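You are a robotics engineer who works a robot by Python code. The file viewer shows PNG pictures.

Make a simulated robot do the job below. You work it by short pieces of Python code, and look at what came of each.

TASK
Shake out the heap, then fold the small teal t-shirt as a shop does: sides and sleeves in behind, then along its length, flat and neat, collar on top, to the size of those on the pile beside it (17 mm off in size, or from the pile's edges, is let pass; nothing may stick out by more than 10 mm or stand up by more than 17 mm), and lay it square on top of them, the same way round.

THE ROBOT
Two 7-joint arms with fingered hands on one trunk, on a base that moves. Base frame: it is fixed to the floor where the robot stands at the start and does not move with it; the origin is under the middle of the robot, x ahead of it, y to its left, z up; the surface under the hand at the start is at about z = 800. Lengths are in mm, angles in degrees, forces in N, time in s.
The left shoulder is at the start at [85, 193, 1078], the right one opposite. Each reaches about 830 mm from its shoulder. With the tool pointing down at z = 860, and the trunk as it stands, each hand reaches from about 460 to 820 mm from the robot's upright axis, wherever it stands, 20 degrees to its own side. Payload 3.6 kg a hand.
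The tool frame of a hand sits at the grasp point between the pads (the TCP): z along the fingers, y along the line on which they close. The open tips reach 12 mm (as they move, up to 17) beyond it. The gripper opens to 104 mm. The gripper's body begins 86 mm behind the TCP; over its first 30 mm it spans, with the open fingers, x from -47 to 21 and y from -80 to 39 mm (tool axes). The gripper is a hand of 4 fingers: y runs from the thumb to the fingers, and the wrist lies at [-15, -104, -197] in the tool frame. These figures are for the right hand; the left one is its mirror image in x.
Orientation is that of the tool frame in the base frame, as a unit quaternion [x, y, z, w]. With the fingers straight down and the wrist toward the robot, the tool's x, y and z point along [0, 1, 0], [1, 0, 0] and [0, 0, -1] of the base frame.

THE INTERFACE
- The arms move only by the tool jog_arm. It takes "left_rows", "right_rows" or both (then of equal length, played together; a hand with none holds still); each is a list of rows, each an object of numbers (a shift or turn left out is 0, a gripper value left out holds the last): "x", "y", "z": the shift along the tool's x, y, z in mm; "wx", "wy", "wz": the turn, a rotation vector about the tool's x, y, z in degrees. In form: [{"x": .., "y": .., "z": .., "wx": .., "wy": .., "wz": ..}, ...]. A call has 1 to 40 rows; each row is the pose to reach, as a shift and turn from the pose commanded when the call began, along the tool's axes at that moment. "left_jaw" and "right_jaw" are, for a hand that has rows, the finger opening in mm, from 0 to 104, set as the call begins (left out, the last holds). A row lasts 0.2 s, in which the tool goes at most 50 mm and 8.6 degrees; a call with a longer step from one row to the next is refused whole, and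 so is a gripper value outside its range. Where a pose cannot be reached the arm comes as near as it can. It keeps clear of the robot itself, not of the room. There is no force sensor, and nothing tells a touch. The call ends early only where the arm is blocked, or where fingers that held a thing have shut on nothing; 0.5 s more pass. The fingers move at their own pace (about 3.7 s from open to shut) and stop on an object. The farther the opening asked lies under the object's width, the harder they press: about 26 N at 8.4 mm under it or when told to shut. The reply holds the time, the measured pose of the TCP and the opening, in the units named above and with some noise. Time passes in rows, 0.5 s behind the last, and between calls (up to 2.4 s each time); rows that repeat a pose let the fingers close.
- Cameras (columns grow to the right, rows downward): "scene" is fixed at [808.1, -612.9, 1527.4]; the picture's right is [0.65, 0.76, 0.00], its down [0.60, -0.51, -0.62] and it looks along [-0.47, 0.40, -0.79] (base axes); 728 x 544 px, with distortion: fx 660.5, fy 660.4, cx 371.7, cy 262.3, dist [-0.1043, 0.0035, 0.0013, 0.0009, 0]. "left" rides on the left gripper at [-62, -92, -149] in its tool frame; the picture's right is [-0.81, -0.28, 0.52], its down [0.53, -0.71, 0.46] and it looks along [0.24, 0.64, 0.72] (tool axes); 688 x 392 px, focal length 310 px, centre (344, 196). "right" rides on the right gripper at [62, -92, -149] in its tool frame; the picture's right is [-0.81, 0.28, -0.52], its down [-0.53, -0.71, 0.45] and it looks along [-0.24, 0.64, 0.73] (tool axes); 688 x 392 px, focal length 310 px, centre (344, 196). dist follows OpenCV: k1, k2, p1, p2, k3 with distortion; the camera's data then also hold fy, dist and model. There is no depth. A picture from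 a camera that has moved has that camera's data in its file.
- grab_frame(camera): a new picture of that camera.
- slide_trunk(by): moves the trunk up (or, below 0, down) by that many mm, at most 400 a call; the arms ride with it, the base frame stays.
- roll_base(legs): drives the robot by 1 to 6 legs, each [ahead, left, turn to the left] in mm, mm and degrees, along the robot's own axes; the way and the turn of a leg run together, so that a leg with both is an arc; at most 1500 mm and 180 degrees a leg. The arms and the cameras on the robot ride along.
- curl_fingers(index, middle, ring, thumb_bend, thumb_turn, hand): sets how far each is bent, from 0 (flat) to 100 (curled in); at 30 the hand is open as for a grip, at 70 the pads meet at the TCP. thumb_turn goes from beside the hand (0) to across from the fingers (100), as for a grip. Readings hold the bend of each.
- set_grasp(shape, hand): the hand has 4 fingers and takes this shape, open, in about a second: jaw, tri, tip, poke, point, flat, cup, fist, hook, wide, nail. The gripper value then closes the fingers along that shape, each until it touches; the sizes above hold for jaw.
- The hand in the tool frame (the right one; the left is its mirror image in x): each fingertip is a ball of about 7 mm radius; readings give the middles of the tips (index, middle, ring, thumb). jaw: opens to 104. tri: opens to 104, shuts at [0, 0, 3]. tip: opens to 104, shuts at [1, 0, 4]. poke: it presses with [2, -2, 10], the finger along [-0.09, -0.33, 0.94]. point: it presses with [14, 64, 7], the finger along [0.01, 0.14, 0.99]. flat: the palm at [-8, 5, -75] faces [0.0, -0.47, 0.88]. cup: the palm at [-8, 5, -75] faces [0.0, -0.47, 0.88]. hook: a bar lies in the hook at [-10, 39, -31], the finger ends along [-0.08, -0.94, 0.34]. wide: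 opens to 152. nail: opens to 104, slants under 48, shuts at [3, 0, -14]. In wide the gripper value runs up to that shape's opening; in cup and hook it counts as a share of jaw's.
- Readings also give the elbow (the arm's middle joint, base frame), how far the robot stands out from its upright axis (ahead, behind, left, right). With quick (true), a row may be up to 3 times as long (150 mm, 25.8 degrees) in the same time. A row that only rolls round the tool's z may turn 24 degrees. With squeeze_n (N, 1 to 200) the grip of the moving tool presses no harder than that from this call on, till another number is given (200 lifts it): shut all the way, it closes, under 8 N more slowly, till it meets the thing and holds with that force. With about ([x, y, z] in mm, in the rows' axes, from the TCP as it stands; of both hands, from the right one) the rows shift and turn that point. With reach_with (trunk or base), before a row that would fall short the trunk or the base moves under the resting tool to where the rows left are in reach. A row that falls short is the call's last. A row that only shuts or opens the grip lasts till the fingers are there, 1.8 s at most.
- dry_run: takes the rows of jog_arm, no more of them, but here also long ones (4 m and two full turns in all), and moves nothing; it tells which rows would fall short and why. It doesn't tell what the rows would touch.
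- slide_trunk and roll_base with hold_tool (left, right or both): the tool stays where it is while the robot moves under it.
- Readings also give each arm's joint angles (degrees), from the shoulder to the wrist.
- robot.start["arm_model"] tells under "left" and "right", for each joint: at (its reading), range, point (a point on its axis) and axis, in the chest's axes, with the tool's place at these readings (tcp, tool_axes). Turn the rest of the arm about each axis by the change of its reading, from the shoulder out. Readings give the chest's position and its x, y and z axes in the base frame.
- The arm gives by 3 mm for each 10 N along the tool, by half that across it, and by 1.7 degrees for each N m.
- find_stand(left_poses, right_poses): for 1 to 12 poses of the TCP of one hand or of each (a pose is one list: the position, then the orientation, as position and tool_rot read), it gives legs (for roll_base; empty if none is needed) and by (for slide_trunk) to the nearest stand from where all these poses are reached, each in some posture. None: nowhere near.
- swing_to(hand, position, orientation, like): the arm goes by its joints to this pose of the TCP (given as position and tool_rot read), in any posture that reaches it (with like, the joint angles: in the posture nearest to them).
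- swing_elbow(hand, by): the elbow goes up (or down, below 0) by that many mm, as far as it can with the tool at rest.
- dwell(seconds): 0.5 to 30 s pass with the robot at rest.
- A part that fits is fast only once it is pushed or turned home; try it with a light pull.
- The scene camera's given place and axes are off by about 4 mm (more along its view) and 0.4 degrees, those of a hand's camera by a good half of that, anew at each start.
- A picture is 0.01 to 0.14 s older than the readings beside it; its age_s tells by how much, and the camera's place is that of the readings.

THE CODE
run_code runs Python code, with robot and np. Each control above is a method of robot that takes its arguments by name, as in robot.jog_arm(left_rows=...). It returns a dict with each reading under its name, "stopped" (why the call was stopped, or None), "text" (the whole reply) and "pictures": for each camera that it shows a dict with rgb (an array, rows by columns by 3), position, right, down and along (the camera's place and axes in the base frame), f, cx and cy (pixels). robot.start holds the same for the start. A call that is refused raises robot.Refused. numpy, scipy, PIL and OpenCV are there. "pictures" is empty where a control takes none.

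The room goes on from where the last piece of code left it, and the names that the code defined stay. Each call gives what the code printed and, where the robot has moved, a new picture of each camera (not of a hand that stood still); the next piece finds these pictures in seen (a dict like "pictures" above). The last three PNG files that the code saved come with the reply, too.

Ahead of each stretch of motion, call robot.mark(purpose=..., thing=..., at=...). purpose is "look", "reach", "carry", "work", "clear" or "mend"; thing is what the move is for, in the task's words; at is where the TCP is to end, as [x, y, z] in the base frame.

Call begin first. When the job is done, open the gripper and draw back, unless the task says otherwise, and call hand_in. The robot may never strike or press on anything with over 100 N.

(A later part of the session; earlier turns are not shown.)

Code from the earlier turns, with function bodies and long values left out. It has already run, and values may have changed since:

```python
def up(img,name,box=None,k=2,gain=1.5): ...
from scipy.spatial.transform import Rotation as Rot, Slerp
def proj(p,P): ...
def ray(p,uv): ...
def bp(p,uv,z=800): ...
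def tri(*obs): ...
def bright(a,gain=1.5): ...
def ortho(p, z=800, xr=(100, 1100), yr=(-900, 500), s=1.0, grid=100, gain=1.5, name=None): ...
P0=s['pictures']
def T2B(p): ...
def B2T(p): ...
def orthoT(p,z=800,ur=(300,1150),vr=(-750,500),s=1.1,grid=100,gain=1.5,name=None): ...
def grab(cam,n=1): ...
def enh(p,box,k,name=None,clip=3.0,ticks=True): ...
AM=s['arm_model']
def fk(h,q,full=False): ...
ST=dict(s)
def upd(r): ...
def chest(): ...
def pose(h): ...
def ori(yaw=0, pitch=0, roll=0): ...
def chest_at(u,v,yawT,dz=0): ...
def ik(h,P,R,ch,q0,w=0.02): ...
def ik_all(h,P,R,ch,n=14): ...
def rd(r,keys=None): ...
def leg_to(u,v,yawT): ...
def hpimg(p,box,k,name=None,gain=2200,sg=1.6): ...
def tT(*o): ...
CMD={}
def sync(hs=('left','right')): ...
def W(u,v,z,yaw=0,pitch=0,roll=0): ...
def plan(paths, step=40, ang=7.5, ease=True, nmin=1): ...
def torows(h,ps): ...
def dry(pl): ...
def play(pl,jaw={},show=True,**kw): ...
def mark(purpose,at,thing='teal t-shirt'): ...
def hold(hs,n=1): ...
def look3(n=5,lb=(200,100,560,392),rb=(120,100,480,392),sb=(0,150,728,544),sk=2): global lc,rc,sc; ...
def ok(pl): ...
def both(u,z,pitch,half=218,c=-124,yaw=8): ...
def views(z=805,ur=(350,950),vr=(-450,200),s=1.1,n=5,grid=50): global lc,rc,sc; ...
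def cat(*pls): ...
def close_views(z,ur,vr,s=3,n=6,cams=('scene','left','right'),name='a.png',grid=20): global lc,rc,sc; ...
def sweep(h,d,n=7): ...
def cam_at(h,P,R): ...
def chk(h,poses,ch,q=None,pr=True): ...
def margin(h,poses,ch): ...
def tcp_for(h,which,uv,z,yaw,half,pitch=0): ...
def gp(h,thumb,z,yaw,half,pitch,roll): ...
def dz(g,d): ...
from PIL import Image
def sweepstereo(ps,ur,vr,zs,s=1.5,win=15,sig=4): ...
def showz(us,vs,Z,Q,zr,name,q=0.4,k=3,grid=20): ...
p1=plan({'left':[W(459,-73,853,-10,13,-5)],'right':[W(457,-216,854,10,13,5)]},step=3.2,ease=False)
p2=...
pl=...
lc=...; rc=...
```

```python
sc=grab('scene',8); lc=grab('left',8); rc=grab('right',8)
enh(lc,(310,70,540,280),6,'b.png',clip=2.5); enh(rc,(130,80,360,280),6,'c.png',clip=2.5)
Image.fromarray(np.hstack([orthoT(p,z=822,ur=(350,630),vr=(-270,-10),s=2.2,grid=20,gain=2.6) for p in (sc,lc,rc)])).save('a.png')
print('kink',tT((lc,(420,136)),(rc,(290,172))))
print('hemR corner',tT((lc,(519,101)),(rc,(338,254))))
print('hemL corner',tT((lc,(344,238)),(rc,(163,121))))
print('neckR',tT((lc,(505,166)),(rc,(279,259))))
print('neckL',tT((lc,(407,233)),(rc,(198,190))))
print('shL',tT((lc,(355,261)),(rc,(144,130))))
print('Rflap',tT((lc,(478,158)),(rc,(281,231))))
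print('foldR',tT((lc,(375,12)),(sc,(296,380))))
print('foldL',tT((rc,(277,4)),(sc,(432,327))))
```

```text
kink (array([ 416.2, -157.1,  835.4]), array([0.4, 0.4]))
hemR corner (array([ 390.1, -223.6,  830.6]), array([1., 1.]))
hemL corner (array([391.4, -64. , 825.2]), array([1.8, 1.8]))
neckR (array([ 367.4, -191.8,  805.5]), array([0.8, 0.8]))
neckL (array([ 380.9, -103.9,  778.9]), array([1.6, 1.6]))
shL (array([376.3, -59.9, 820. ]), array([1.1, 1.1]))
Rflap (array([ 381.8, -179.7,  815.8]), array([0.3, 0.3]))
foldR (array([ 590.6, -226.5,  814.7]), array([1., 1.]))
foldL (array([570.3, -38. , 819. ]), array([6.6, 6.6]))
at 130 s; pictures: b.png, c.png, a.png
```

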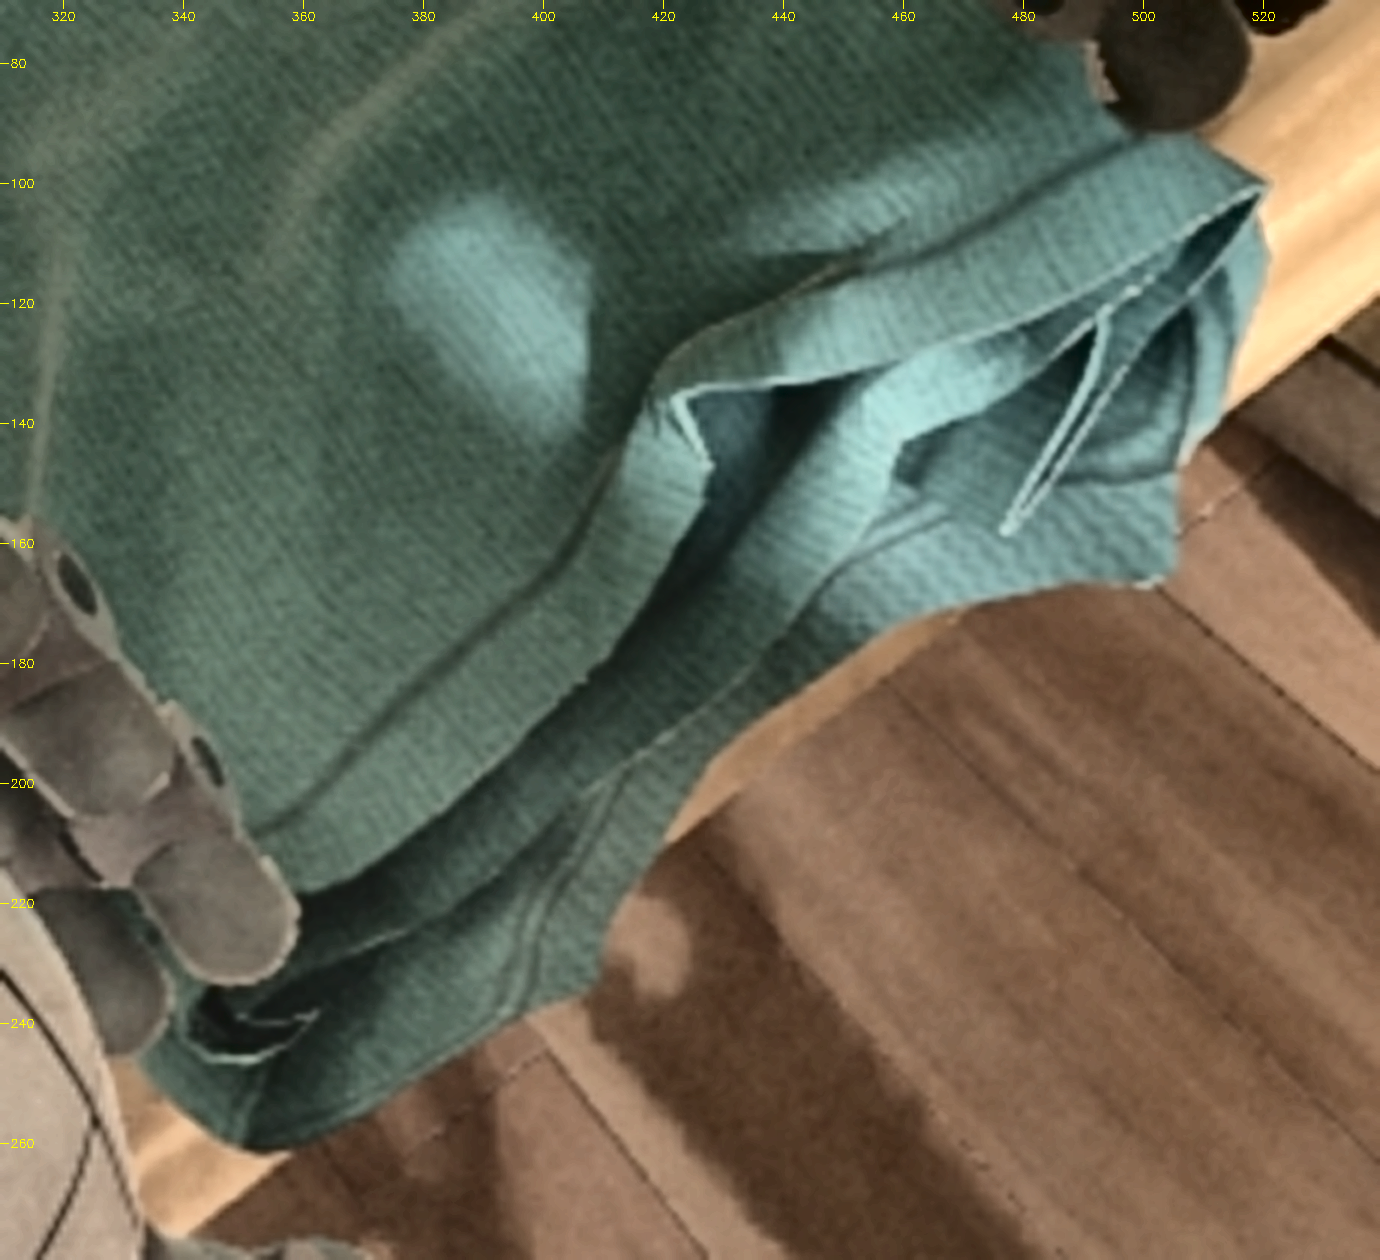

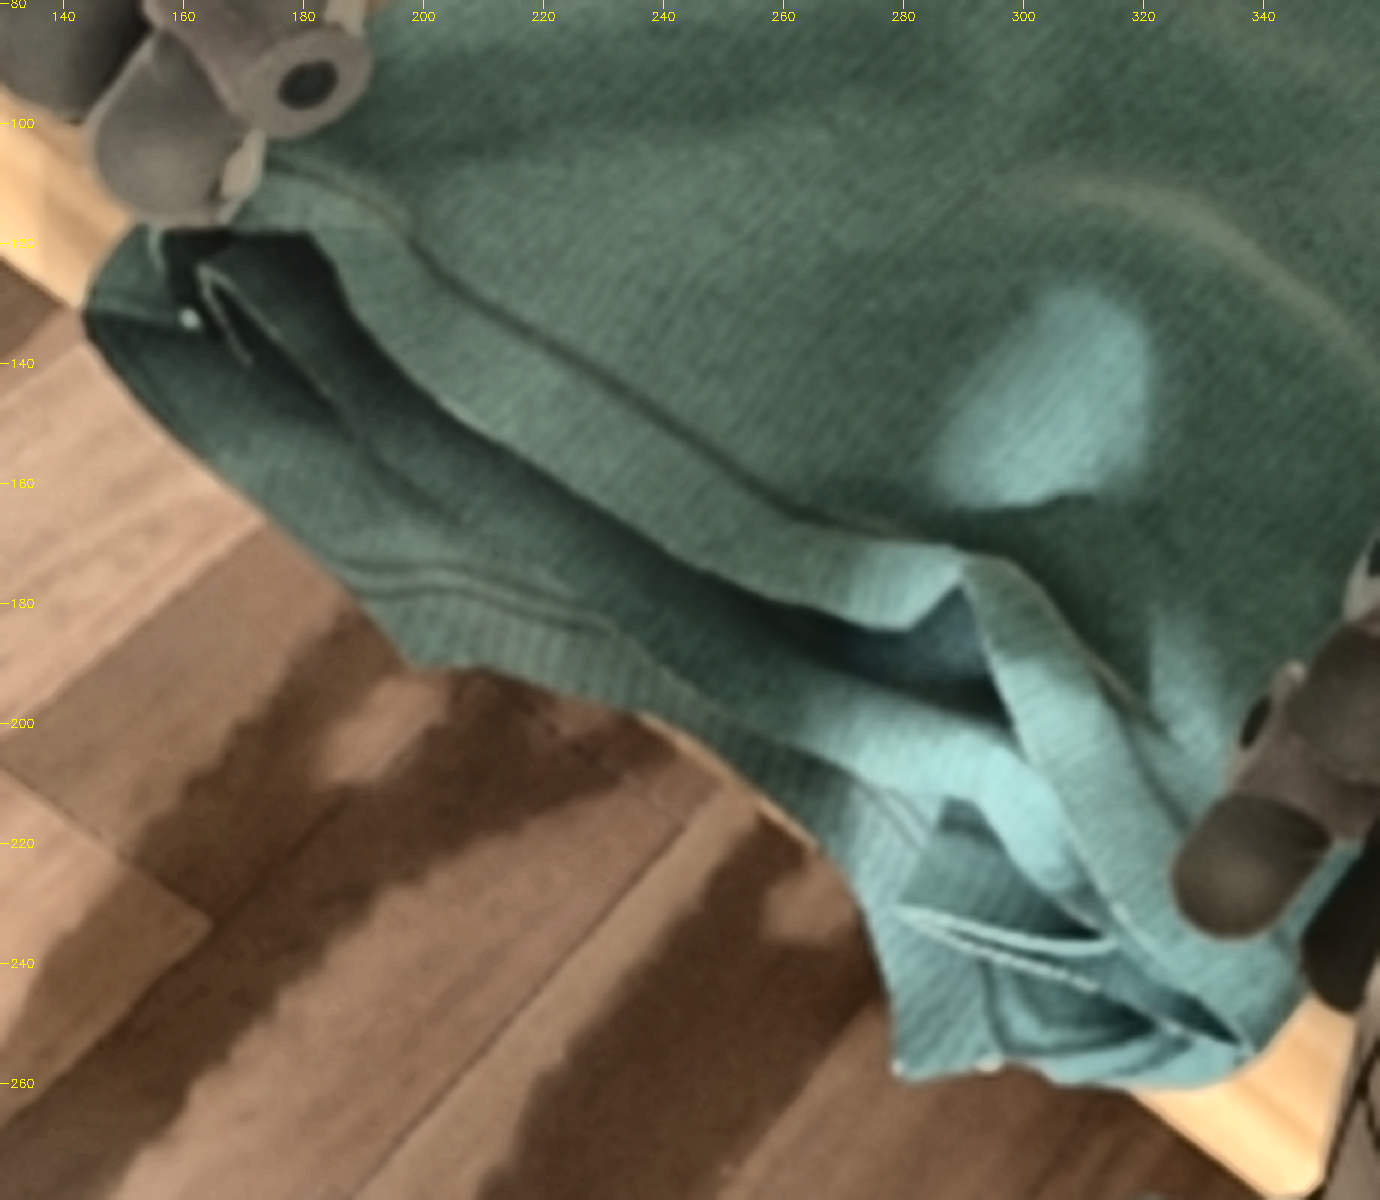

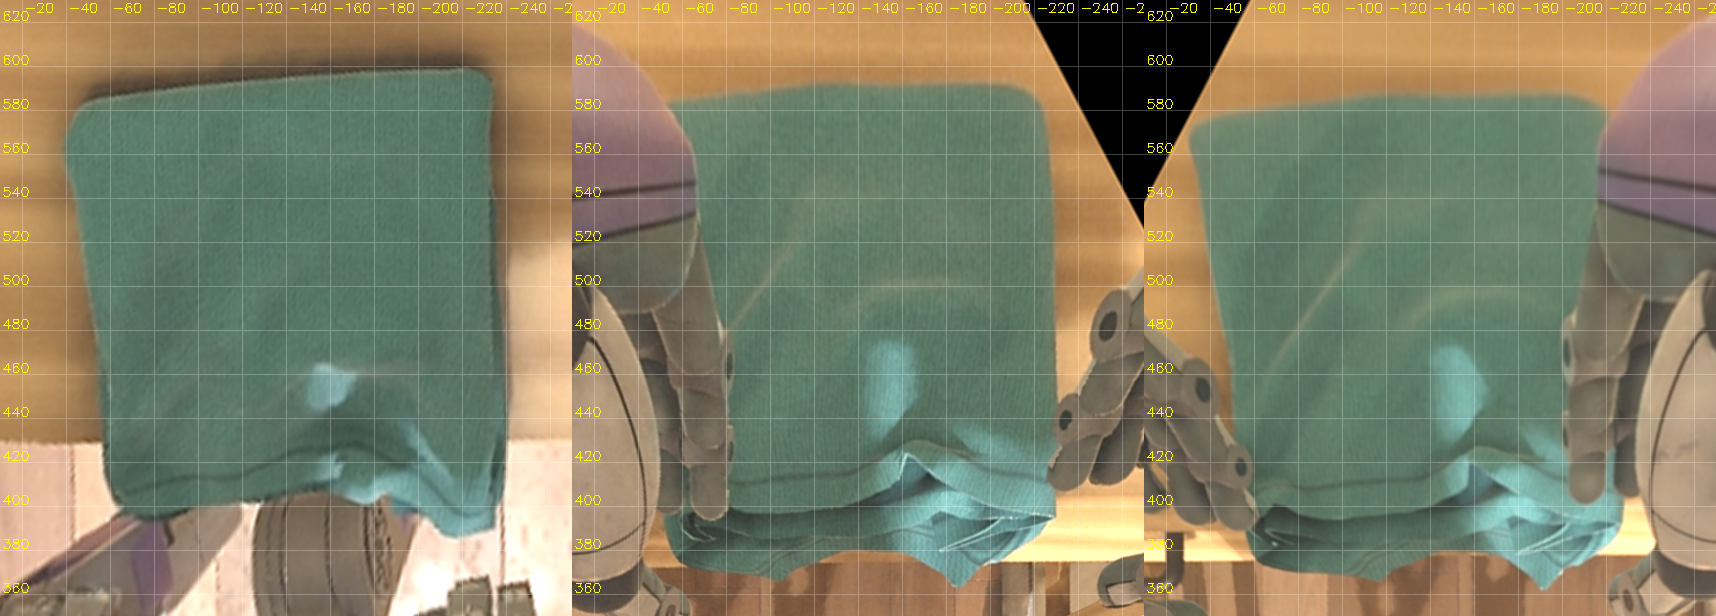

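```python
for k,v in ST.items():
    if k not in('pictures','text'): print(k,':',v)
print({h:AM[h]['range'] for h in AM if h in('left','right')})
Image.fromarray(bright(P0['scene']['rgb'],2.0)).resize((1456,1088),Image.BICUBIC).save('a.png')
```

```text
stopped : None
time_s : 130.0
left_position : [308.1, -200.7, 872.8]
left_tool_rot : [0.87, 0.484, -0.079, -0.055]
left_opening : 31.5
left_shape : jaw
left_bend : [58.0, 58.0, 58.0, 58.0, 100.0]
left_fingertips : [[-5.5, 22.1, 4.3], [10.5, 22.9, 4.1], [27.7, 21.7, -0.1], [-0.1, -22.3, 3.1]]
left_joint angles : [125.0, 1.3, -90.2, 101.7, 66.2, -77.5, 76.3]
left_elbow : [306.0, 150.0, 1085.0]
right_position : [259.0, -340.5, 876.1]
right_tool_rot : [0.777, 0.622, -0.02, -0.094]
right_opening : 30.1
right_shape : jaw
right_bend : [58.0, 58.0, 58.0, 58.0, 100.0]
right_fingertips : [[5.3, 22.5, 4.1], [-11.4, 21.8, 3.6], [-27.3, 22.6, 1.9], [-0.8, -22.7, 2.4]]
right_joint angles : [-21.1, 79.8, 60.0, 138.7, 71.8, -76.5, 51.9]
right_elbow : [-62.0, -504.0, 1049.0]
trunk travel left (down, up) : [-308.0, 228.0]
robot x, y, heading : [-99.4, 5.4, -3.4]
stands out : [490.0, 280.0, 260.0, 570.0]
chest position : [-32.3, -1.1, 1089.6]
chest axes : [[0.8293, -0.0488, -0.5567], [0.0588, 0.9983, 0.0], [0.5557, -0.0327, 0.8307]]
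arm_model : {'left': {'at': [153.03, 9.86, -82.46, 97.37, 83.12, -97.06, 86.58], 'range': [[-66.0, 170.0], [-23.0, 147.0], [-147.0, 147.0], [2.0, 144.0], [-164.0, 164.0], [-115.0, 115.0], [-172.0, 172.0]], 'point': [[20.0, 124.6, 0.0], [20.0, 192.6, 0.0], [61.8, 208.6, 82.2], [158.2, 217.6, 280.1], [162.1, 127.6, 315.2], [143.1, -66.4, 334.1], [195.1, -66.4, 316.0]], 'axis': [[0.0, -1.0, 0.0], [-0.8913, 0.0, 0.4535], [-0.4468, -0.1713, -0.8781], [0.8938, -0.1292, -0.4295], [0.0968, 0.9906, -0.0965], [-0.3277, -0.0598, -0.9429], [-0.9446, 0.0003, 0.3283]], 'slides': [False, False, False, False, False, False, False], 'tcp': [339.7, -81.5, 228.4], 'tool_axes': [[0.0003, 1.0, -0.0002], [0.8306, -0.0001, 0.5568], [0.5568, -0.0003, -0.8306]]}, 'right': {'at': [-26.89, 62.98, 111.0, 133.19, 102.27, -97.85, 17.37], 'range': [[-66.0, 170.0], [-23.0, 147.0], [-147.0, 147.0], [2.0, 144.0], [-164.0, 164.0], [-115.0, 115.0], [-172.0, 172.0]], 'point': [[20.0, -124.6, 0.0], [20.0, -192.6, 0.0], [0.8, -276.0, -37.9], [-42.5, -482.9, -100.0], [-28.9, -482.6, -4.3], [6.7, -423.8, 179.0], [58.6, -423.8, 160.9]], 'axis': [[0.0, -1.0, 0.0], [-0.8919, 0.0, 0.4523], [-0.2055, -0.8909, -0.4051], [-0.977, 0.1628, 0.1376], [0.1819, 0.3005, 0.9363], [0.0992, -0.9529, 0.2866], [0.9443, -0.0007, -0.329]], 'slides': [False, False, False, False, False, False, False], 'tcp': [203.2, -409.1, 73.1], 'tool_axes': [[-0.001, 1.0, -0.0048], [0.8311, 0.0035, 0.5561], [0.5561, -0.0035, -0.8311]]}}
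left joints allow a turn about the tool's z of : [130.0, -60.0]
right joints allow a turn about the tool's z of : [140.0, -220.0]
right hand out of reach, approached as far as the arm can : row 7 (row 7: joint 2 at its end (1 is at the shoulder); short by 31.0 mm and 0.0 degrees)
{'left': [[-66.0, 170.0], [-23.0, 147.0], [-147.0, 147.0], [2.0, 144.0], [-164.0, 164.0], [-115.0, 115.0], [-172.0, 172.0]], 'right': [[-66.0, 170.0], [-23.0, 147.0], [-147.0, 147.0], [2.0, 144.0], [-164.0, 164.0], [-115.0, 115.0], [-172.0, 172.0]]}
at 130 s; pictures: a.png
```

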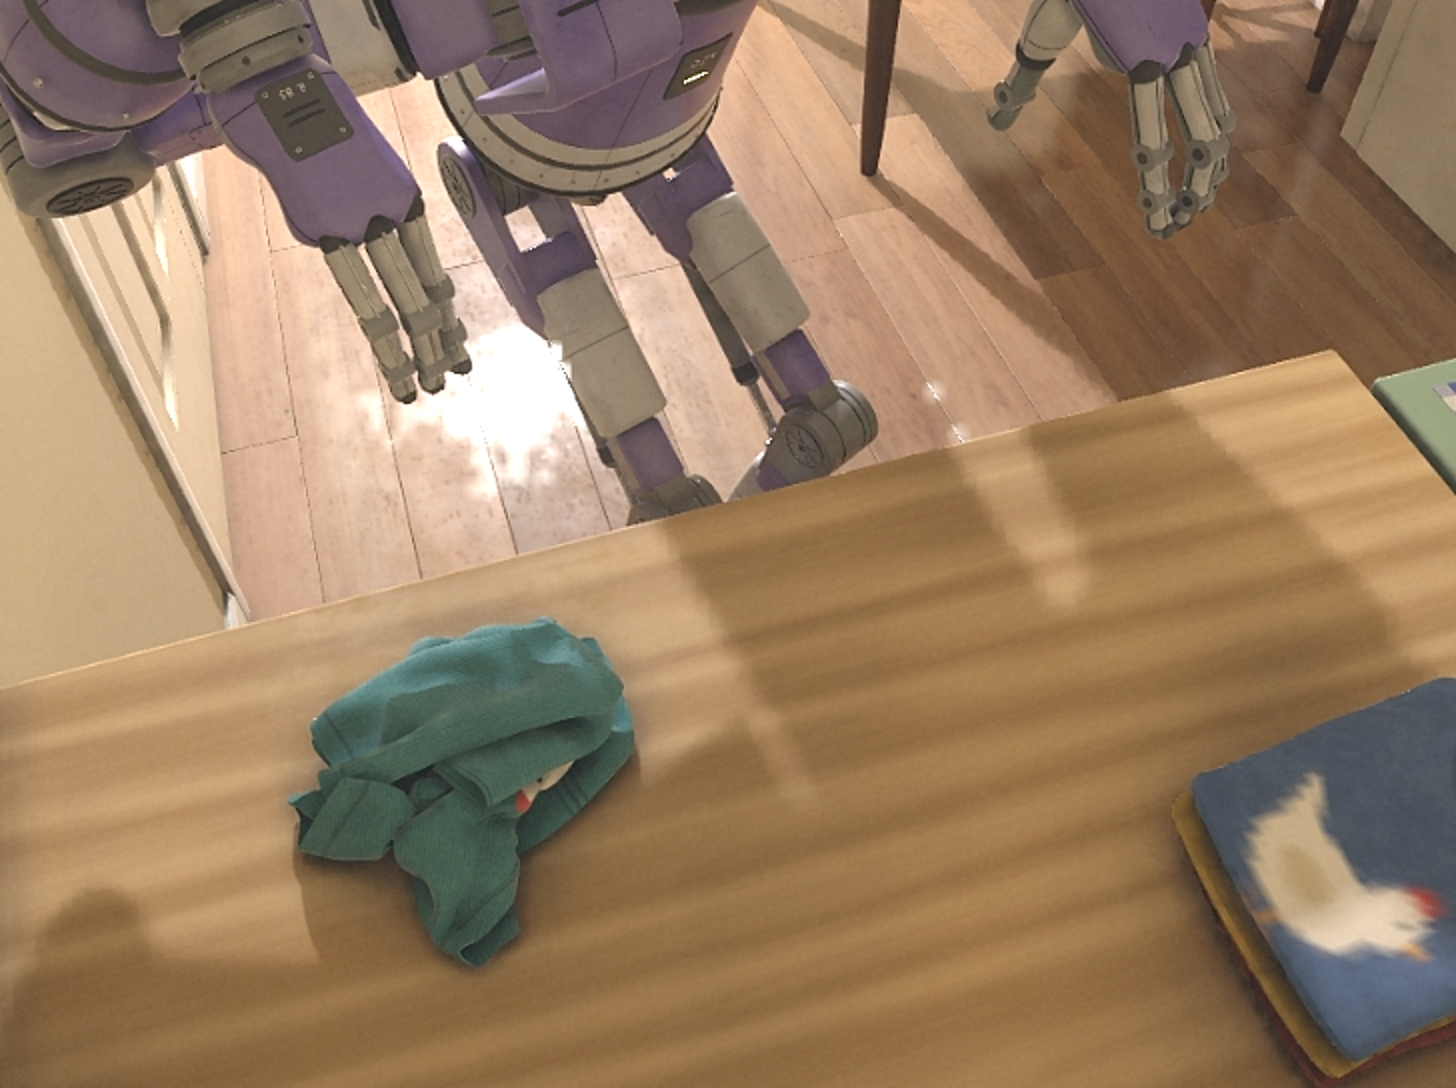

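```python
def track(h,poses,ch,q=None,cur=None,sub=3):
    q=np.array(ST[h+'_joint angles']) if q is None else q
    out=[]
    for P,R in poses:
        ks=np.linspace(0,1,sub+1)[1:] if cur is not None else [1]
        for k in ks:
            Pk,Rk=(P,R) if cur is None else (cur[0]+(P-cur[0])*k,Slerp([0,1],Rot.concatenate([cur[1],R]))(k))
            q,e,er,pts=ik(h,Pk,Rk,ch,q)
        cur=(P,R); rg=np.array(AM[h]['range'])
        out.append((q.copy(),e+er,np.min(np.minimum(q-rg[:,0],rg[:,1]-q)),pts))
    return out
for bu in(-94,-150,-200,-250):
  ch=chest_at(bu,-33,19)
  for p in(30,45,60,75):
    L=track('left',[W(385,-62,840,-25,p/2),W(408,-72,812,-40,p)],ch); R_=track('right',[W(385,-216,840,10,p/2),W(408,-212,812,10,p)],ch)
    print(bu,p,'L',L[-1][0].round(),round(L[-1][1]),'elb',L[-1][3][3].round(),'wr',L[-1][3][6].round(),'| R',R_[-1][0].round(),round(R_[-1][1]),'elb',R_[-1][3][3].round(),'wr',R_[-1][3][6].round())
```

```text
-94 30 L [ 107.   17. -100.  110.    6.  -38.   74.] 0 elb [181. 330. 983.] wr [312.  28. 909.] | R [ -6.  38.  22. 142.   8. -44.  39.] 14 elb [  -5. -424.  877.] wr [ 284. -257.  900.]
-94 45 L [ 93.  22. -96. 109. -27. -32.  88.] 0 elb [143. 340. 923.] wr [296.  42. 870.] | R [ -7.  18.  22. 140.   3. -23.  25.] 0 elb [ -74. -348.  838.] wr [ 254. -254.  870.]
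-94 60 L [  90.   21. -102.  103.  -70.  -37.  125.] 0 elb [134. 335. 908.] wr [289.  48. 827.] | R [ -6.   9.  21. 131.   5.   3.  15.] 0 elb [ -96. -302.  826.] wr [ 245. -256.  827.]
-94 75 L [  94.   14. -116.   91.  -88.  -60.  146.] 0 elb [158. 308. 914.] wr [290.  47. 783.] | R [ -3.   6.  19. 119.   7.  27.   9.] 0 elb [ -88. -285.  814.] wr [ 247. -256.  783.]
-150 30 L [107.  13. -97.  97.  14. -29.  66.] 0 elb [137. 311. 985.] wr [312.  28. 909.] | R [-14.  77.  17. 136. -11. -49.  89.] 0 elb [  70. -489. 1015.] wr [ 274. -251.  909.]
-150 45 L [ 90.  17. -87.  97. -19. -21.  78.] 0 elb [ 94. 315. 910.] wr [296.  42. 870.] | R [ -1.  40.  13. 133. -23. -30.  64.] 0 elb [ -41. -423.  871.] wr [ 254. -254.  870.]
-150 60 L [ 88.  16. -93.  90. -78. -28. 134.] 0 elb [ 86. 311. 897.] wr [289.  48. 827.] | R [  4.  14.  20. 125. -19.  -2.  40.] 0 elb [ -94. -312.  804.] wr [ 245. -256.  827.]
-150 75 L [  92.   10. -109.   78.  -94.  -54.  156.] 0 elb [109. 285. 908.] wr [290.  47. 783.] | R [  9.   5.  22. 113. -10.  23.  25.] 0 elb [ -92. -261.  786.] wr [ 247. -256.  783.]
-200 30 L [108.   8. -97.  83.  23. -21.  58.] 0 elb [100. 286. 991.] wr [312.  28. 909.] | R [-39.  93.  40. 127. -12. -48. 105.] 0 elb [  84. -473. 1067.] wr [ 274. -251.  909.]
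-200 45 L [ 90.  11. -82.  83. -10. -13.  69.] 0 elb [ 59. 288. 909.] wr [296.  42. 870.] | R [-43.  98.  30. 125. -42. -62. 129.] 0 elb [ 106. -461. 1067.] wr [ 254. -254.  870.]
-200 60 L [ 67.   4. -56.  77. -34.   7.  64.] 0 elb [ -2. 231. 826.] wr [289.  48. 827.] | R [ 13.  19.  17. 117. -18.  -4.  41.] 0 elb [ -92. -319.  795.] wr [ 245. -256.  827.]
-200 75 L [  93.    4. -107.   63.  -99.  -52.  168.] 0 elb [ 74. 253. 911.] wr [290.  47. 783.] | R [ 19.   4.  25. 106. -25.  22.  38.] 0 elb [ -92. -242.  772.] wr [ 247. -256.  783.]
-250 30 L [ 112.    1. -101.   66.   40.  -11.   46.] 0 elb [  67.  249. 1008.] wr [312.  28. 909.] | R [-50.  99.  53. 117.  -9. -43. 106.] 0 elb [  64. -456. 1069.] wr [ 274. -251.  909.]
-250 45 L [ 93.   4. -81.  67.   2.  -4.  58.] 0 elb [ 30. 255. 922.] wr [296.  42. 870.] | R [-56. 101.  48. 115. -39. -56. 130.] 0 elb [  73. -450. 1059.] wr [ 254. -254.  870.]
-250 60 L [ 75.  -3. -56.  60. -20.  14.  52.] 0 elb [-12. 207. 854.] wr [289.  48. 827.] | R [-64. 109.  45. 108. -55. -75. 144.] 0 elb [  99. -427. 1042.] wr [ 245. -256.  827.]
-250 75 L [  98.   -3. -114.   54.  -90.  -54.  170.] 17 elb [ 44. 224. 933.] wr [272.  39. 793.] | R [ -64.  124.   29.   97.  -54. -101.  156.] 0 elb [ 150. -369. 1028.] wr [ 247. -256.  783.]
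at 130 s; pictures: none, as the robot has not moved
```

```python
def segd(a,b,c,d):
    s=np.linspace(0,1,15)[:,None]; A=a+(b-a)*s; B=c+(d-c)*s
    return np.min(np.linalg.norm(A[:,None]-B[None],axis=2))
def caps(h,pts,P,R):
    sx=1 if h=='right' else -1; T=lambda x:B2T(P+R.apply([x[0]*sx,x[1],x[2]]))
    return [(pts[3],pts[5],50),(pts[5],pts[6],42),(pts[6],T([-12,-10,-100]),40),(T([-12,-10,-100]),T([-10,0,-10]),32),(T([62,-92,-149]),T([30,-100,-180]),20)]
def clear(L,R_,pl,pr):
    return min(segd(a,b,c,d)-r1-r2 for a,b,r1 in caps('left',L,*pl) for c,d,r2 in caps('right',R_,*pr))
def laypath(rl,rr,pf,yl=90,yr=90):
    K=[(105,1065,0),(125,1020,-5),(190,970,pf*.55),(255,893,pf)]
    return [W(747,v,z,yl,p,rl) for v,z,p in K],[W(882,v,z,yr,p,rr) for v,z,p in K]
res=[]
qL0=np.array([125,1,-90,102,66,-78,76.]); qR0=np.array([-21,80,60,139,72,-76,52.])
import itertools,time
t0=time.time()
for bu,bv,hd in itertools.product((170,230),(40,120,200),(0,20,40)):
    ch=chest_at(bu,bv,hd); Lp,Rp=laypath(-35,-12,-35)
    L=track('left',Lp,ch,qL0,sub=2); R_=track('right',Rp,ch,qR0,sub=2)
    cl=min(clear(a[3],b[3],pl,pr) for a,b,pl,pr in zip(L,R_,Lp,Rp))
    print((bu,bv,hd),'L err',round(max(a[1] for a in L)),'m',round(min(a[2] for a in L)),L[0][0].round().astype(int),L[-1][0].round().astype(int),'R err',round(max(a[1] for a in R_)),'m',round(min(a[2] for a in R_)),R_[0][0].round().astype(int),R_[-1][0].round().astype(int),'clear',round(cl))
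print(time.time()-t0)
```

```text
(170, 40, 0) L err 14 m 2 [ 155   13 -103   93   80 -113  170] [110  59 -74 117  59 -88 166] R err 298 m 2 [-41 145  90  84 117 -50 -48] [-56 145  90 102  79 -51 -30] clear 35
(170, 40, 20) L err 0 m 2 [ 146  -12  -89   73   66 -113  157] [121  28 -86  99  62 -81 163] R err 160 m 2 [-38 145  90  56 117 -72 -52] [-54 145  90  84  82 -67 -28] clear 24
(170, 40, 40) L err 59 m 2 [154 -21 -90  76  73 -94 155] [124  -1 -90  77  67 -73 153] R err 35 m 2 [-29 116  85  69 113 -78 -47] [-53 145  90  58  84 -82 -35] clear 30
(170, 120, 0) L err 21 m 2 [ 155   -1 -103   79   83 -113  170] [  99   42  -60  116   50 -103  170] R err 242 m 2 [-40 145  90  75 121 -58 -55] [-55 145  90  98  81 -56 -34] clear 18
(170, 120, 20) L err 22 m 2 [ 149  -21  -90   67   70 -111  159] [116  17 -81  98  56 -90 169] R err 107 m 2 [-39 141  96  51 115 -82 -59] [-53 145  90  79  83 -73 -33] clear 4
(170, 120, 40) L err 107 m 2 [160 -21 -90  82  79 -89 160] [126 -11 -92  76  67 -75 161] R err 0 m 5 [-23 107  81  70 114 -83 -54] [-42 142  68  57 100 -77 -40] clear 14
(170, 200, 0) L err 34 m 2 [ 154  -17 -104   60   84 -113  166] [  95   25  -55  111   40 -113  170] R err 190 m 2 [-40 145  90  65 124 -67 -64] [-54 145  90  94  83 -62 -39] clear -2
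(170, 200, 20) L err 75 m 2 [ 152  -21  -90   72   74 -106  165] [109   3 -74  92  47 -99 170] R err 59 m 2 [-38 133  95  50 117 -86 -66] [-53 145  90  73  85 -78 -40] clear -14
(170, 200, 40) L err 157 m 2 [167 -21 -90  85  86 -82 164] [124 -21 -90  72  63 -79 166] R err 0 m 19 [-17 101  79  66 113 -90 -62] [-37 128  64  70  98 -77 -41] clear -7
(230, 40, 0) L err 43 m 2 [ 162   16 -104  101   89 -113  170] [ 93  62 -55 130  57 -97 169] R err 276 m 2 [-39 145  90  88 117 -52 -42] [-55 145  90 106  80 -54 -25] clear 42
(230, 40, 20) L err 11 m 2 [ 154   -8  -93   89   79 -113  170] [110  34 -74 115  56 -93 165] R err 141 m 2 [-38 140  94  71 112 -73 -41] [-53 145  90  90  82 -70 -22] clear 42
(230, 40, 40) L err 33 m 2 [160 -21 -90  83  80 -98 162] [128   8 -94  96  67 -74 164] R err 13 m 2 [-22 108  80  88 111 -76 -36] [-52 145  90  67  84 -86 -25] clear 42
(230, 120, 0) L err 56 m 2 [ 168   -4 -112   84  101 -106  170] [  86   42  -47  129   46 -113  170] R err 218 m 2 [-38 145  90  79 121 -61 -50] [-54 145  90 103  81 -59 -29] clear 24
(230, 120, 20) L err 20 m 2 [ 156  -21  -92   76   82 -113  169] [ 103   19  -68  113   48 -104  170] R err 86 m 2 [-36 129  93  75 116 -76 -46] [-53 145  90  86  84 -76 -26] clear 32
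(230, 120, 40) L err 83 m 2 [168 -21 -90  87  88 -91 166] [120  -3 -87  95  60 -85 169] R err 0 m 11 [-14  99  76  89 112 -83 -43] [-36 136  63  78  99 -75 -26] clear 36
(230, 200, 0) L err 63 m 2 [ 168  -20 -115   67  106 -106  170] [ 168   15 -145  105  113  -44  170] R err 164 m 2 [-38 145  90  68 125 -71 -60] [-53 145  90  99  83 -65 -33] clear -7
(230, 200, 20) L err 61 m 2 [ 157  -21  -89   78   83 -109  170] [  98    4  -65  107   38 -113  170] R err 34 m 2 [-34 121  90  75 119 -81 -54] [-52 145  90  81  85 -82 -31] clear 14
(230, 200, 40) L err 134 m 2 [168 -21 -86  90  88 -88 168] [112 -16 -81  89  50 -95 170] R err 0 m 23 [ -7  91  75  86 111 -92 -51] [-31 123  60  89  96 -76 -28] clear 17
5.31499171257019
at 130 s; pictures: none, as the robot has not moved
```

```python
rng=np.random.default_rng(0)
def best(h,poses,ch,n=8,q0s=()):
    rg=np.array(AM[h]['range']); out=[]
    seeds=list(q0s)+[rg[:,0]+(rg[:,1]-rg[:,0])*(0.15+0.7*rng.random(7)) for _ in range(n)]
    for q in seeds:
        o=track(h,poses,ch,q,sub=2); out.append((max(a[1] for a in o),min(a[2] for a in o),o))
    out.sort(key=lambda x:(round(x[0]/3),-x[1])); return out
for B in[(230,60,35),(240,120,35),(240,-20,45)]:
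    ch=chest_at(*B)
    for yl,rl in[(90,-35),(90,-15),(70,-30),(60,-15),(45,0)]:
        Lp,Rp=laypath(rl,-12,-35,yl,85)
        o=best('left',Lp,ch,6,[qL0,np.array([60,10,-50,70,-30,0,120.])])
        print(B,'L',yl,rl,[(round(a[0]),round(a[1]),a[2][0][0].round().astype(int).tolist(),a[2][-1][0].round().astype(int).tolist()) for a in o[:2]])
    for yr,rr in[(90,-12),(90,-25),(75,-10),(75,10)]:
        Lp,Rp=laypath(0,rr,-35,90,yr)
        o=best('right',Rp,ch,6,[qR0])
        print(B,'R',yr,rr,[(round(a[0]),round(a[1]),a[2][0][0].round().astype(int).tolist(),a[2][-1][0].round().astype(int).tolist()) for a in o[:2]])
Lp,Rp=laypath(-25,-12,-35,75,85)
f=lambda ps:[list(map(float,np.r_[p,R.as_quat()])) for p,R in ps]
print(robot.find_stand(left_poses=f(Lp),right_poses=f(Rp))['text'])
```

```text
(230, 60, 35) L 90 -35 [(26, 2, [159, -21, -90, 81, 80, -103, 164], [124, 12, -90, 101, 63, -80, 167]), (26, 2, [159, -21, -90, 81, 80, -103, 164], [124, 12, -90, 101, 63, -80, 167])]
(230, 60, 35) L 90 -15 [(50, 2, [159, -21, -90, 71, -88, 106, -34], [129, 6, -92, 83, -95, 83, -39]), (50, 2, [159, -21, -90, 71, 92, -106, 146], [129, 6, -92, 83, 85, -83, 141])]
(230, 60, 35) L 70 -30 [(0, 2, [142, -21, -76, 82, 60, -109, 140], [112, 13, -74, 94, 65, -84, 130]), (0, 2, [141, -21, -75, 82, 58, -110, 139], [111, 12, -72, 94, 63, -86, 129])]
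(230, 60, 35) L 60 -15 [(3, 2, [159, -21, -89, 72, 86, -94, 122], [130, 6, -93, 76, 92, -77, 104]), (3, 2, [160, -21, -90, 72, 87, -94, 122], [130, 6, -94, 76, 93, -77, 104])]
(230, 60, 35) L 45 0 [(18, 2, [159, -21, -90, 68, 89, -94, 98], [129, -8, -92, 53, 94, -90, 70]), (18, 2, [159, -21, -90, 68, 89, -94, 98], [129, -8, -92, 53, 94, -90, 70])]
(230, 60, 35) R 90 -12 [(0, 13, [110, 55, -29, 86, 86, -100, -34], [114, 22, -59, 58, 59, -100, -34]), (31, 2, [-6, 117, 54, 86, 125, -66, -43], [-52, 145, 90, 73, 84, -84, -24])]
(230, 60, 35) R 90 -25 [(0, 20, [111, 65, -39, 99, 86, -86, -34], [114, 28, -67, 74, 58, -95, -31]), (0, 18, [107, 63, -33, 99, 84, -89, -34], [112, 28, -63, 74, 55, -97, -33])]
(230, 60, 35) R 75 -10 [(0, 26, [137, 67, -73, 91, 97, -81, -17], [128, 22, -90, 50, 85, -89, -18]), (0, 2, [144, -18, 83, 91, 109, 108, 72], [111, -19, 45, 50, 125, 102, 115])]
(230, 60, 35) R 75 10 [(6, 9, [155, 62, -104, 72, -55, 79, 155], [129, 9, -111, 11, -61, 93, 148]), (6, 9, [121, 57, -47, 72, 99, -97, -18], [125, 9, -71, 11, 79, -97, -31])]
(240, 120, 35) L 90 -35 [(61, 2, [166, -21, -90, 86, 87, -97, 168], [112, 3, -79, 102, 53, -95, 168]), (61, 2, [166, -21, -90, 86, 87, -97, 168], [112, 3, -79, 102, 53, -95, 168])]
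(240, 120, 35) L 90 -15 [(81, 2, [165, -21, -90, 76, 99, -101, 151], [131, 0, -94, 85, 87, -82, 150]), (81, 2, [165, -21, -90, 76, 99, -101, 151], [131, 0, -94, 85, 87, -82, 150])]
(240, 120, 35) L 70 -30 [(26, 2, [165, -21, -90, 84, 85, -89, 150], [130, 8, -96, 97, 77, -69, 146]), (26, 2, [165, -21, -90, 84, 85, -89, 150], [130, 8, -96, 97, 77, -69, 146])]
(240, 120, 35) L 60 -15 [(35, 2, [165, -21, -90, 78, 92, -89, 128], [131, 1, -94, 80, 92, -77, 113]), (35, 2, [165, -21, -90, 78, -88, 89, -52], [131, 1, -94, 80, -88, 77, -67])]
(240, 120, 35) L 45 0 [(48, 2, [164, -21, -90, 75, 94, -90, 105], [130, -12, -93, 57, 96, -90, 79]), (48, 2, [164, -21, -90, 75, 94, -90, 105], [130, -12, -93, 57, 96, -90, 79])]
(240, 120, 35) R 90 -12 [(0, 19, [120, 72, -50, 89, 102, -90, -38], [118, 37, -73, 75, 74, -96, -27]), (0, 4, [-23, 105, 84, 89, 113, -80, -42], [-40, 143, 69, 75, 97, -77, -26])]
(240, 120, 35) R 90 -25 [(0, 6, [-14, 99, 75, 102, 104, -71, -40], [-35, 141, 62, 88, 88, -70, -21]), (0, 5, [90, 53, 1, 102, 75, -109, -41], [96, 30, -40, 88, 42, -110, -39])]
(240, 120, 35) R 75 -10 [(0, 24, [137, 76, -71, 94, 100, -83, -22], [127, 36, -89, 69, 84, -91, -13]), (0, 2, [-16, 104, 76, 95, 106, -76, -23], [-42, 145, 72, 70, 97, -81, -13])]
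(240, 120, 35) R 75 10 [(0, 14, [121, 67, -49, 76, 105, -98, -21], [120, 30, -71, 47, 84, -101, -17]), (0, 7, [159, -1, 104, 76, 86, 108, 78], [132, -14, 104, 47, 81, 94, 114])]
(240, -20, 45) L 90 -35 [(13, 2, [159, -21, -90, 82, 78, -97, 157], [128, 9, -95, 92, 71, -69, 154]), (13, 2, [159, -21, -90, 82, 78, -97, 157], [128, 9, -95, 92, 71, -69, 154])]
(240, -20, 45) L 90 -15 [(42, 2, [160, -21, -90, 72, 90, -101, 138], [128, 0, -91, 71, 87, -81, 125]), (42, 2, [160, -21, -90, 72, 90, -101, 138], [128, 0, -91, 71, 87, -81, 125])]
(240, -20, 45) L 70 -30 [(0, 7, [151, -16, -84, 86, 70, -93, 137], [122, 9, -86, 82, 79, -71, 117]), (0, 5, [141, -18, -76, 86, 59, -103, 132], [113, 7, -74, 82, 69, -80, 114])]
(240, -20, 45) L 60 -15 [(0, 3, [155, -20, -86, 74, -100, 92, -66], [126, -2, -88, 60, -89, 80, -94]), (0, 2, [147, -21, -77, 73, 69, -100, 111], [120, -3, -78, 60, 80, -87, 86])]
(240, -20, 45) L 45 0 [(12, 2, [159, -21, -90, 68, 89, -89, 90], [128, -21, -90, 28, 92, -91, 49]), (12, 2, [159, -21, -90, 68, 88, -89, 90], [128, -21, -90, 28, 92, -91, 49])]
(240, -20, 45) R 90 -12 [(0, 16, [111, 64, -35, 91, 88, -95, -26], [116, 25, -63, 53, 61, -98, -30]), (0, 2, [168, -11, 113, 91, 85, 87, 60], [139, -20, 119, 53, 63, 71, 101])]
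(240, -20, 45) R 90 -25 [(0, 28, [142, 76, -79, 103, 91, -74, -24], [130, 33, -96, 69, 77, -82, -22]), (0, 6, [94, 49, -4, 103, 64, -109, -32], [102, 23, -41, 69, 36, -105, -38])]
(240, -20, 45) R 75 -10 [(0, 24, [136, 71, -71, 95, 92, -82, -8], [126, 25, -87, 45, 82, -91, -16]), (0, 2, [168, -15, 111, 95, 87, 80, 72], [136, -17, 114, 45, 65, 76, 120])]
(240, -20, 45) R 75 10 [(9, 9, [116, 63, -42, 78, 96, -96, -10], [125, 14, -66, 11, 74, -97, -27]), (9, 2, [120, 65, -48, 78, -81, 94, 170], [127, 14, -91, 11, -81, 94, 154])]
legs: [[375.0, -150.0, 0.0], [0.0, 0.0, 30.0]]
by: 100.0
at 130 s; pictures: scene
```

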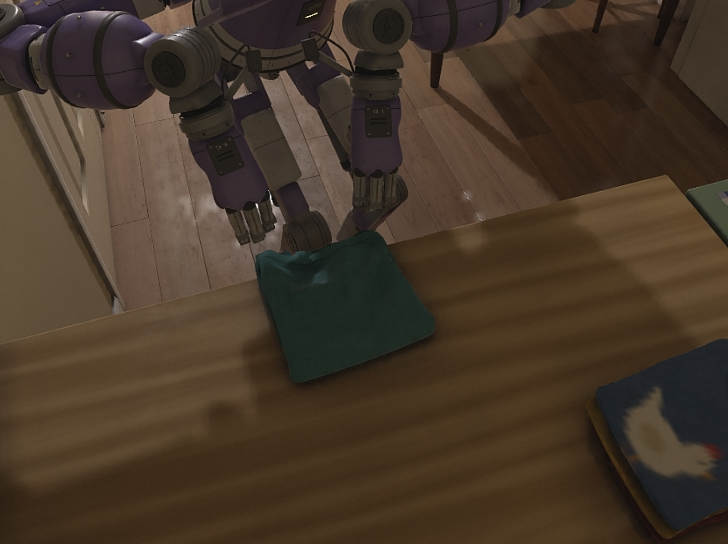

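```python
qR1=np.array([130,60,-70,90,90,-85,-20.]); qL1=np.array([140,-5,-80,85,65,-100,140.])
rows=[]
for bu,bv,hd in itertools.product((190,230,260),(-60,0,60),(10,20,30,40)):
    ch=chest_at(bu,bv,hd); Lp,Rp=laypath(-35,-22,-35,78,85)
    L=track('left',Lp,ch,qL1,sub=2); R_=track('right',Rp,ch,qR1,sub=2)
    cl=min(clear(a[3],b[3],pl,pr) for a,b,pl,pr in zip(L,R_,Lp,Rp))
    print((bu,bv,hd),'L',round(max(a[1] for a in L)),round(min(a[2] for a in L)),L[0][0].round().astype(int),L[-1][0].round().astype(int),'R',round(max(a[1] for a in R_)),round(min(a[2] for a in R_)),R_[0][0].round().astype(int),R_[-1][0].round().astype(int),'cl',round(cl),'elbRv',round(min(a[3][3][1] for a in R_)))
```

```text
(190, -60, 10) L 0 2 [ 142   26  -85  108   62 -113  151] [118  61 -83 106  70 -71 137] R 102 2 [135   2 -70  38  90 -70 -46] [126 -21 -90  27  77 -68 -40] cl 7 elbRv -169
(190, -60, 20) L 0 7 [ 142   12  -85   99   60 -108  147] [116  44 -80  98  69 -73 134] R 69 3 [133  22 -71  59  87 -72 -35] [125 -20 -84  11  72 -71 -46] cl 5 elbRv -201
(190, -60, 30) L 0 12 [ 142    0  -84   89   59 -103  143] [117  28 -79  88  68 -73 129] R 41 9 [132  39 -70  72  85 -74 -29] [126 -10 -83  11  71 -75 -46] cl 9 elbRv -213
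(190, -60, 40) L 0 10 [143 -13 -83  79  59 -97 138] [117  12 -80  76  69 -72 123] R 14 9 [132  56 -69  82  85 -77 -26] [126   1 -85  11  73 -78 -47] cl 8 elbRv -216
(190, 0, 10) L 0 2 [ 146   15  -88  102   66 -113  157] [121  55 -87 111  67 -73 148] R 68 2 [133  14 -69  53  90 -72 -43] [126 -21 -90  21  78 -71 -45] cl -2 elbRv -175
(190, 0, 20) L 0 4 [ 143    3  -84   93   61 -111  151] [116  38 -80 102  65 -76 143] R 38 6 [132  32 -69  68  88 -74 -36] [126 -17 -84  11  73 -75 -50] cl 4 elbRv -195
(190, 0, 30) L 0 10 [ 144  -10  -84   84   60 -105  146] [117  23 -80  92  65 -75 138] R 10 9 [131  49 -68  79  88 -76 -31] [126  -6 -85  11  74 -78 -50] cl 4 elbRv -203
(190, 0, 40) L 2 2 [153 -21 -90  74  70 -92 145] [125   8 -92  81  74 -66 135] R 0 31 [131  65 -67  87  89 -78 -29] [125  19 -85  42  72 -84 -35] cl 22 elbRv -204
(190, 60, 10) L 0 2 [ 147    5  -90   95   69 -113  160] [123  47 -89 113  65 -76 158] R 37 2 [132  23 -68  61  92 -74 -44] [126 -21 -90  14  80 -73 -52] cl 0 elbRv -167
(190, 60, 20) L 0 3 [ 144   -8  -84   85   62 -112  153] [116  31 -81 104  62 -80 151] R 9 9 [131  41 -67  74  91 -76 -38] [126 -13 -86  11  76 -77 -54] cl -2 elbRv -182
(190, 60, 30) L 0 3 [ 145  -20  -83   75   61 -106  148] [117  16 -82  94  63 -78 146] R 0 32 [130  57 -66  83  91 -77 -35] [125  14 -86  44  74 -83 -38] cl 19 elbRv -188
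(190, 60, 40) L 37 2 [157 -21 -90  80  74 -89 150] [125   2 -92  83  71 -69 144] R 0 29 [131  73 -66  90  93 -79 -35] [124  34 -85  62  72 -86 -30] cl 25 elbRv -186
(230, -60, 10) L 0 2 [ 148   28  -89  117   69 -113  158] [125  67 -91 115  71 -68 141] R 84 2 [134  10 -71  58  87 -70 -32] [126 -21 -90  31  76 -71 -35] cl 14 elbRv -210
(230, -60, 20) L 0 2 [ 142   15  -83  108   63 -113  153] [116  51 -80 108  68 -73 137] R 49 2 [133  27 -71  73  85 -73 -25] [126 -21 -90  15  78 -74 -42] cl 15 elbRv -226
(230, -60, 30) L 0 7 [ 143    3  -82  100   62 -108  148] [116  35 -79  99  68 -74 133] R 21 9 [132  43 -70  84  84 -75 -20] [126 -13 -86  11  74 -78 -43] cl 12 elbRv -232
(230, -60, 40) L 0 13 [ 144   -8  -82   91   61 -102  144] [116  19 -80  88  68 -73 128] R 0 29 [132  59 -68  93  84 -78 -18] [126   7 -86  31  72 -84 -34] cl 23 elbRv -232
(230, 0, 10) L 0 2 [ 151   17  -91  111   73 -113  165] [127  60 -94 120  68 -71 153] R 48 2 [133  20 -70  69  88 -72 -32] [127 -21 -90  26  78 -74 -40] cl 16 elbRv -207
(230, 0, 20) L 0 2 [ 146    5  -85  103   67 -113  158] [119  44 -84 112  66 -76 148] R 16 4 [132  36 -69  81  87 -74 -27] [126 -19 -87  11  76 -78 -47] cl 7 elbRv -218
(230, 0, 30) L 0 5 [ 144   -6  -82   94   63 -110  152] [116  29 -80 103  64 -77 143] R 0 26 [131  52 -68  90  87 -76 -23] [126   3 -87  37  74 -83 -34] cl 23 elbRv -222
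(230, 0, 40) L 0 5 [ 145  -18  -81   86   62 -105  147] [117  14 -81  93  65 -76 138] R 0 28 [131  68 -66  98  88 -78 -22] [125  25 -86  59  72 -87 -24] cl 25 elbRv -221
(230, 60, 10) L 3 2 [ 152    6  -92  103   76 -113  168] [117  51 -83 122  63 -81 161] R 15 2 [131  29 -68  75  91 -74 -35] [127 -21 -90  19  80 -77 -47] cl 7 elbRv -196
(230, 60, 20) L 0 2 [ 148   -5  -86   95   70 -113  161] [121  36 -87 114  64 -78 158] R 0 22 [131  45 -67  86  91 -76 -30] [126  -1 -88  39  75 -82 -37] cl 20 elbRv -206
(230, 60, 30) L 0 4 [ 146  -17  -81   86   64 -111  154] [116  22 -81 105  62 -81 152] R 0 29 [130  61 -66  94  91 -77 -28] [125  19 -87  61  73 -86 -27] cl 25 elbRv -208
(230, 60, 40) L 20 2 [162 -21 -90  85  79 -91 155] [127   8 -94  95  71 -68 151] R 0 26 [131  77 -66 100  93 -79 -28] [124  37 -85  75  72 -89 -21] cl 25 elbRv -205
(260, -60, 10) L 0 2 [ 152   30  -91  123   74 -113  164] [130  72 -97 122  71 -68 143] R 72 2 [134  13 -72  69  85 -71 -25] [127 -21 -90  35  76 -73 -31] cl 20 elbRv -229
(260, -60, 20) L 0 2 [ 146   18  -85  115   69 -113  158] [120  56 -85 115  69 -71 141] R 35 2 [133  29 -71  82  84 -73 -18] [127 -21 -90  19  77 -77 -38] cl 19 elbRv -239
(260, -60, 30) L 0 4 [ 143    6  -81  107   64 -111  152] [115  40 -79 106  67 -75 136] R 6 8 [132  45 -70  92  83 -76 -14] [126 -15 -86  11  74 -80 -41] cl 15 elbRv -242
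(260, -60, 40) L 0 9 [ 144   -5  -81   99   62 -106  148] [116  24 -80  97  68 -74 131] R 0 28 [132  60 -68 100  84 -79 -12] [125  13 -86  47  72 -87 -24] cl 25 elbRv -240
(260, 0, 10) L 5 2 [ 154   18  -92  117   79 -113  170] [124  64 -90 127  66 -74 155] R 35 2 [132  23 -70  78  87 -73 -26] [127 -21 -90  30  78 -77 -36] cl 20 elbRv -224
(260, 0, 20) L 0 2 [ 149    7  -86  109   73 -113  164] [123  49 -89 119  67 -74 152] R 1 2 [132  39 -69  89  86 -75 -20] [127 -21 -87  12  76 -80 -45] cl 10 elbRv -232
(260, 0, 30) L 0 2 [ 145   -4  -81  101   66 -113  157] [116  33 -81 110  64 -78 146] R 0 29 [131  54 -67  98  87 -77 -17] [126   8 -87  51  74 -86 -25] cl 25 elbRv -233
(260, 0, 40) L 0 7 [ 146  -15  -80   94   64 -108  152] [116  19 -81 101  64 -77 141] R 0 26 [132  70 -66 105  88 -79 -16] [125  27 -86  68  72 -89 -17] cl 25 elbRv -231
(260, 60, 10) L 18 2 [ 155    8  -91  107   81 -113  170] [109  53 -73 129  61 -87 161] R 0 2 [131  32 -68  85  90 -74 -28] [127 -21 -89  23  78 -80 -43] cl 12 elbRv -214
(260, 60, 20) L 1 2 [ 152   -4  -87  101   76 -113  167] [117  39 -82 121  62 -83 160] R 0 26 [131  48 -67  94  90 -76 -25] [126   3 -88  54  75 -85 -27] cl 25 elbRv -220
(260, 60, 30) L 0 2 [ 148  -15  -81   93   69 -113  160] [119  25 -84 112  63 -80 156] R 0 27 [131  64 -66 102  92 -78 -23] [125  22 -87  70  73 -88 -20] cl 25 elbRv -221
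(260, 60, 40) L 9 2 [166 -21 -90  89  83 -92 159] [ 133   11 -100  103   72  -64  157] R 0 25 [132  80 -65 108  94 -79 -23] [124  39 -85  83  72 -90 -15] cl 25 elbRv -217
at 130 s; pictures: none, as the robot has not moved
```

```python
def relpose(p,Bf,Bt):
    # pose p (base frame) as seen from stand Bf, re-expressed for stand Bt  (stands: u,v,headingT)
    P,R=p; d=B2T(P)-[Bf[0],Bf[1],0]; Rz=Rot.from_euler('z',Bt[2]-Bf[2],degrees=True)
    return (T2B(Rz.apply(d)+[Bt[0],Bt[1],0]),Rz*R)
B2=(220,0,36)
RL,RR=-35,-15
for B1 in[(-150,-33,19),(-200,-33,19),(-170,-33,10),(-150,-15,0)]:
    ch=chest_at(*B1); Lp,Rp=laypath(RL,-22,-35,78,85)
    hl,hr=relpose(Lp[0],B2,B1),relpose(Rp[0],B2,B1)
    Ls=[W(350,-60,815,0,55,RL),W(408,-76,815,0,62,RL),W(430,-76,920,0,35,RL),W(470,-76,1030,0,5,RL),hl]
    Rs=[W(350,-205,815,0,55,RR),W(408,-210,815,0,62,RR),W(430,-210,920,0,35,RR),W(470,-210,1030,0,5,RR),hr]
    L=track('left',Ls,ch,None,CMD['left'],sub=6); R_=track('right',Rs,ch,np.array([20,15,-10,120,-10,0,30.]),None,sub=6)
    print(B1,'hang',B2T(hl[0]).round(),B2T(hr[0]).round())
    for a,b,pl_,pr_ in zip(L,R_,Ls,Rs): print('  L',a[0].round().astype(int),round(a[1]),a[3][3].round(),'R',b[0].round().astype(int),round(b[1]),b[3][3].round(),'cl',round(clear(a[3],b[3],pl_,pr_)))
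```

```text
(-150, -33, 19) hang [ 385.  -87. 1065.] [ 514. -126. 1065.]
  L [ 81  21 -94 106 -61 -45 126] 0 [ 49. 326. 871.] R [  3 -21  16 137 -34 -10  16] 0 [-155. -134.  810.] cl 46
  L [ 82  13 -94  89 -75 -42 140] 0 [ 78. 287. 872.] R [ 16 -20  23 126 -34  -1  16] 0 [ -96. -121.  788.] cl 36
  L [113  14 -95 104  -2 -45 115] 0 [ 144.  314. 1017.] R [ 43   5  13 142 -16 -81  -2] 7 [  82. -198.  777.] cl 36
  L [138   4 -92  77  81 -43  74] 0 [ 161.  266. 1154.] R [  98  -10   27  114  -46 -113  -44] 0 [257. -59. 965.] cl 36
  L [155 -13 -91  86  74 -95 152] 0 [ 143.  160. 1234.] R [ 130  -21   66   91  -51 -113 -109] 5 [ 250.  -12. 1124.] cl -79
(-200, -33, 19) hang [ 335.  -87. 1065.] [ 464. -126. 1065.]
  L [ 73  16 -79  96 -64 -30 123] 0 [-10. 295. 844.] R [ 13 -15  17 131 -36 -16  19] 0 [-152. -151.  784.] cl 46
  L [ 78   7 -81  76 -88 -31 149] 0 [ 28. 253. 857.] R [ 25 -16  24 118 -38  -4  20] 0 [ -96. -129.  774.] cl 36
  L [114   9 -95  91   0 -36 114] 0 [ 105.  293. 1021.] R [ 49   7  14 133 -15 -78  -2] 0 [  62. -197.  787.] cl 36
  L [137  -4 -92  58  93 -42  58] 0 [ 123.  224. 1146.] R [  96    2   19  102  -32 -113  -29] 0 [ 226. -116.  959.] cl 36
  L [160 -14 -96  86  79 -90 153] 0 [  81.  155. 1253.] R [ 130  -21   66   91  -51 -113 -109] 5 [ 200.  -12. 1124.] cl -79
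(-170, -33, 10) hang [ 350. -170. 1065.] [ 471. -229. 1065.]
  L [ 82  29 -94 109 -61 -50 128] 0 [ 69. 330. 886.] R [ 11 -16   7 131 -37 -14  15] 0 [-153. -144.  791.] cl 46
  L [ 84  21 -93  92 -72 -47 140] 0 [ 95. 293. 885.] R [ 22 -19  14 119 -39  -3  16] 0 [ -96. -126.  781.] cl 36
  L [113  24 -94 107  -2 -46 116] 0 [ 152.  317. 1019.] R [ 50  -4   4 133 -20 -76  -7] 0 [  60. -175.  787.] cl 36
  L [138  15 -93  81  79 -45  77] 0 [ 169.  272. 1151.] R [  96   -9   14  102  -34 -113  -28] 0 [ 225. -122.  958.] cl 36
  L [154 -13 -90  86  72 -97 152] 0 [ 153.  113. 1229.] R [ 130  -21   66   91  -51 -113 -109] 5 [ 228.  -75. 1124.] cl -79
(-150, -15, 0) hang [ 338. -240. 1065.] [ 447. -319. 1065.]
  L [  87   37 -105  117  -59  -67  130] 0 [148. 338. 915.] R [ 11 -12  -3 129 -37 -15  14] 0 [-152. -145.  786.] cl 46
  L [  89   31 -103  102  -65  -63  138] 0 [167. 307. 913.] R [ 22 -16   4 116 -38  -3  15] 0 [ -96. -127.  779.] cl 36
  L [113  36 -97 119  -5 -56 120] 0 [ 203.  331. 1026.] R [ 51  -7  -5 131 -20 -75  -7] 0 [  55. -175.  791.] cl 36
  L [138  30 -91  96  69 -51  89] 0 [ 215.  302. 1146.] R [  95  -14    6   99  -29 -113  -23] 0 [ 218. -141.  959.] cl 36
  L [ 151  -13  -87   86   69 -100  151] 0 [ 200.   72. 1216.] R [ 130  -21   66   91  -51 -113 -109] 5 [ 235. -125. 1124.] cl -79
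at 130 s; pictures: none, as the robot has not moved
```

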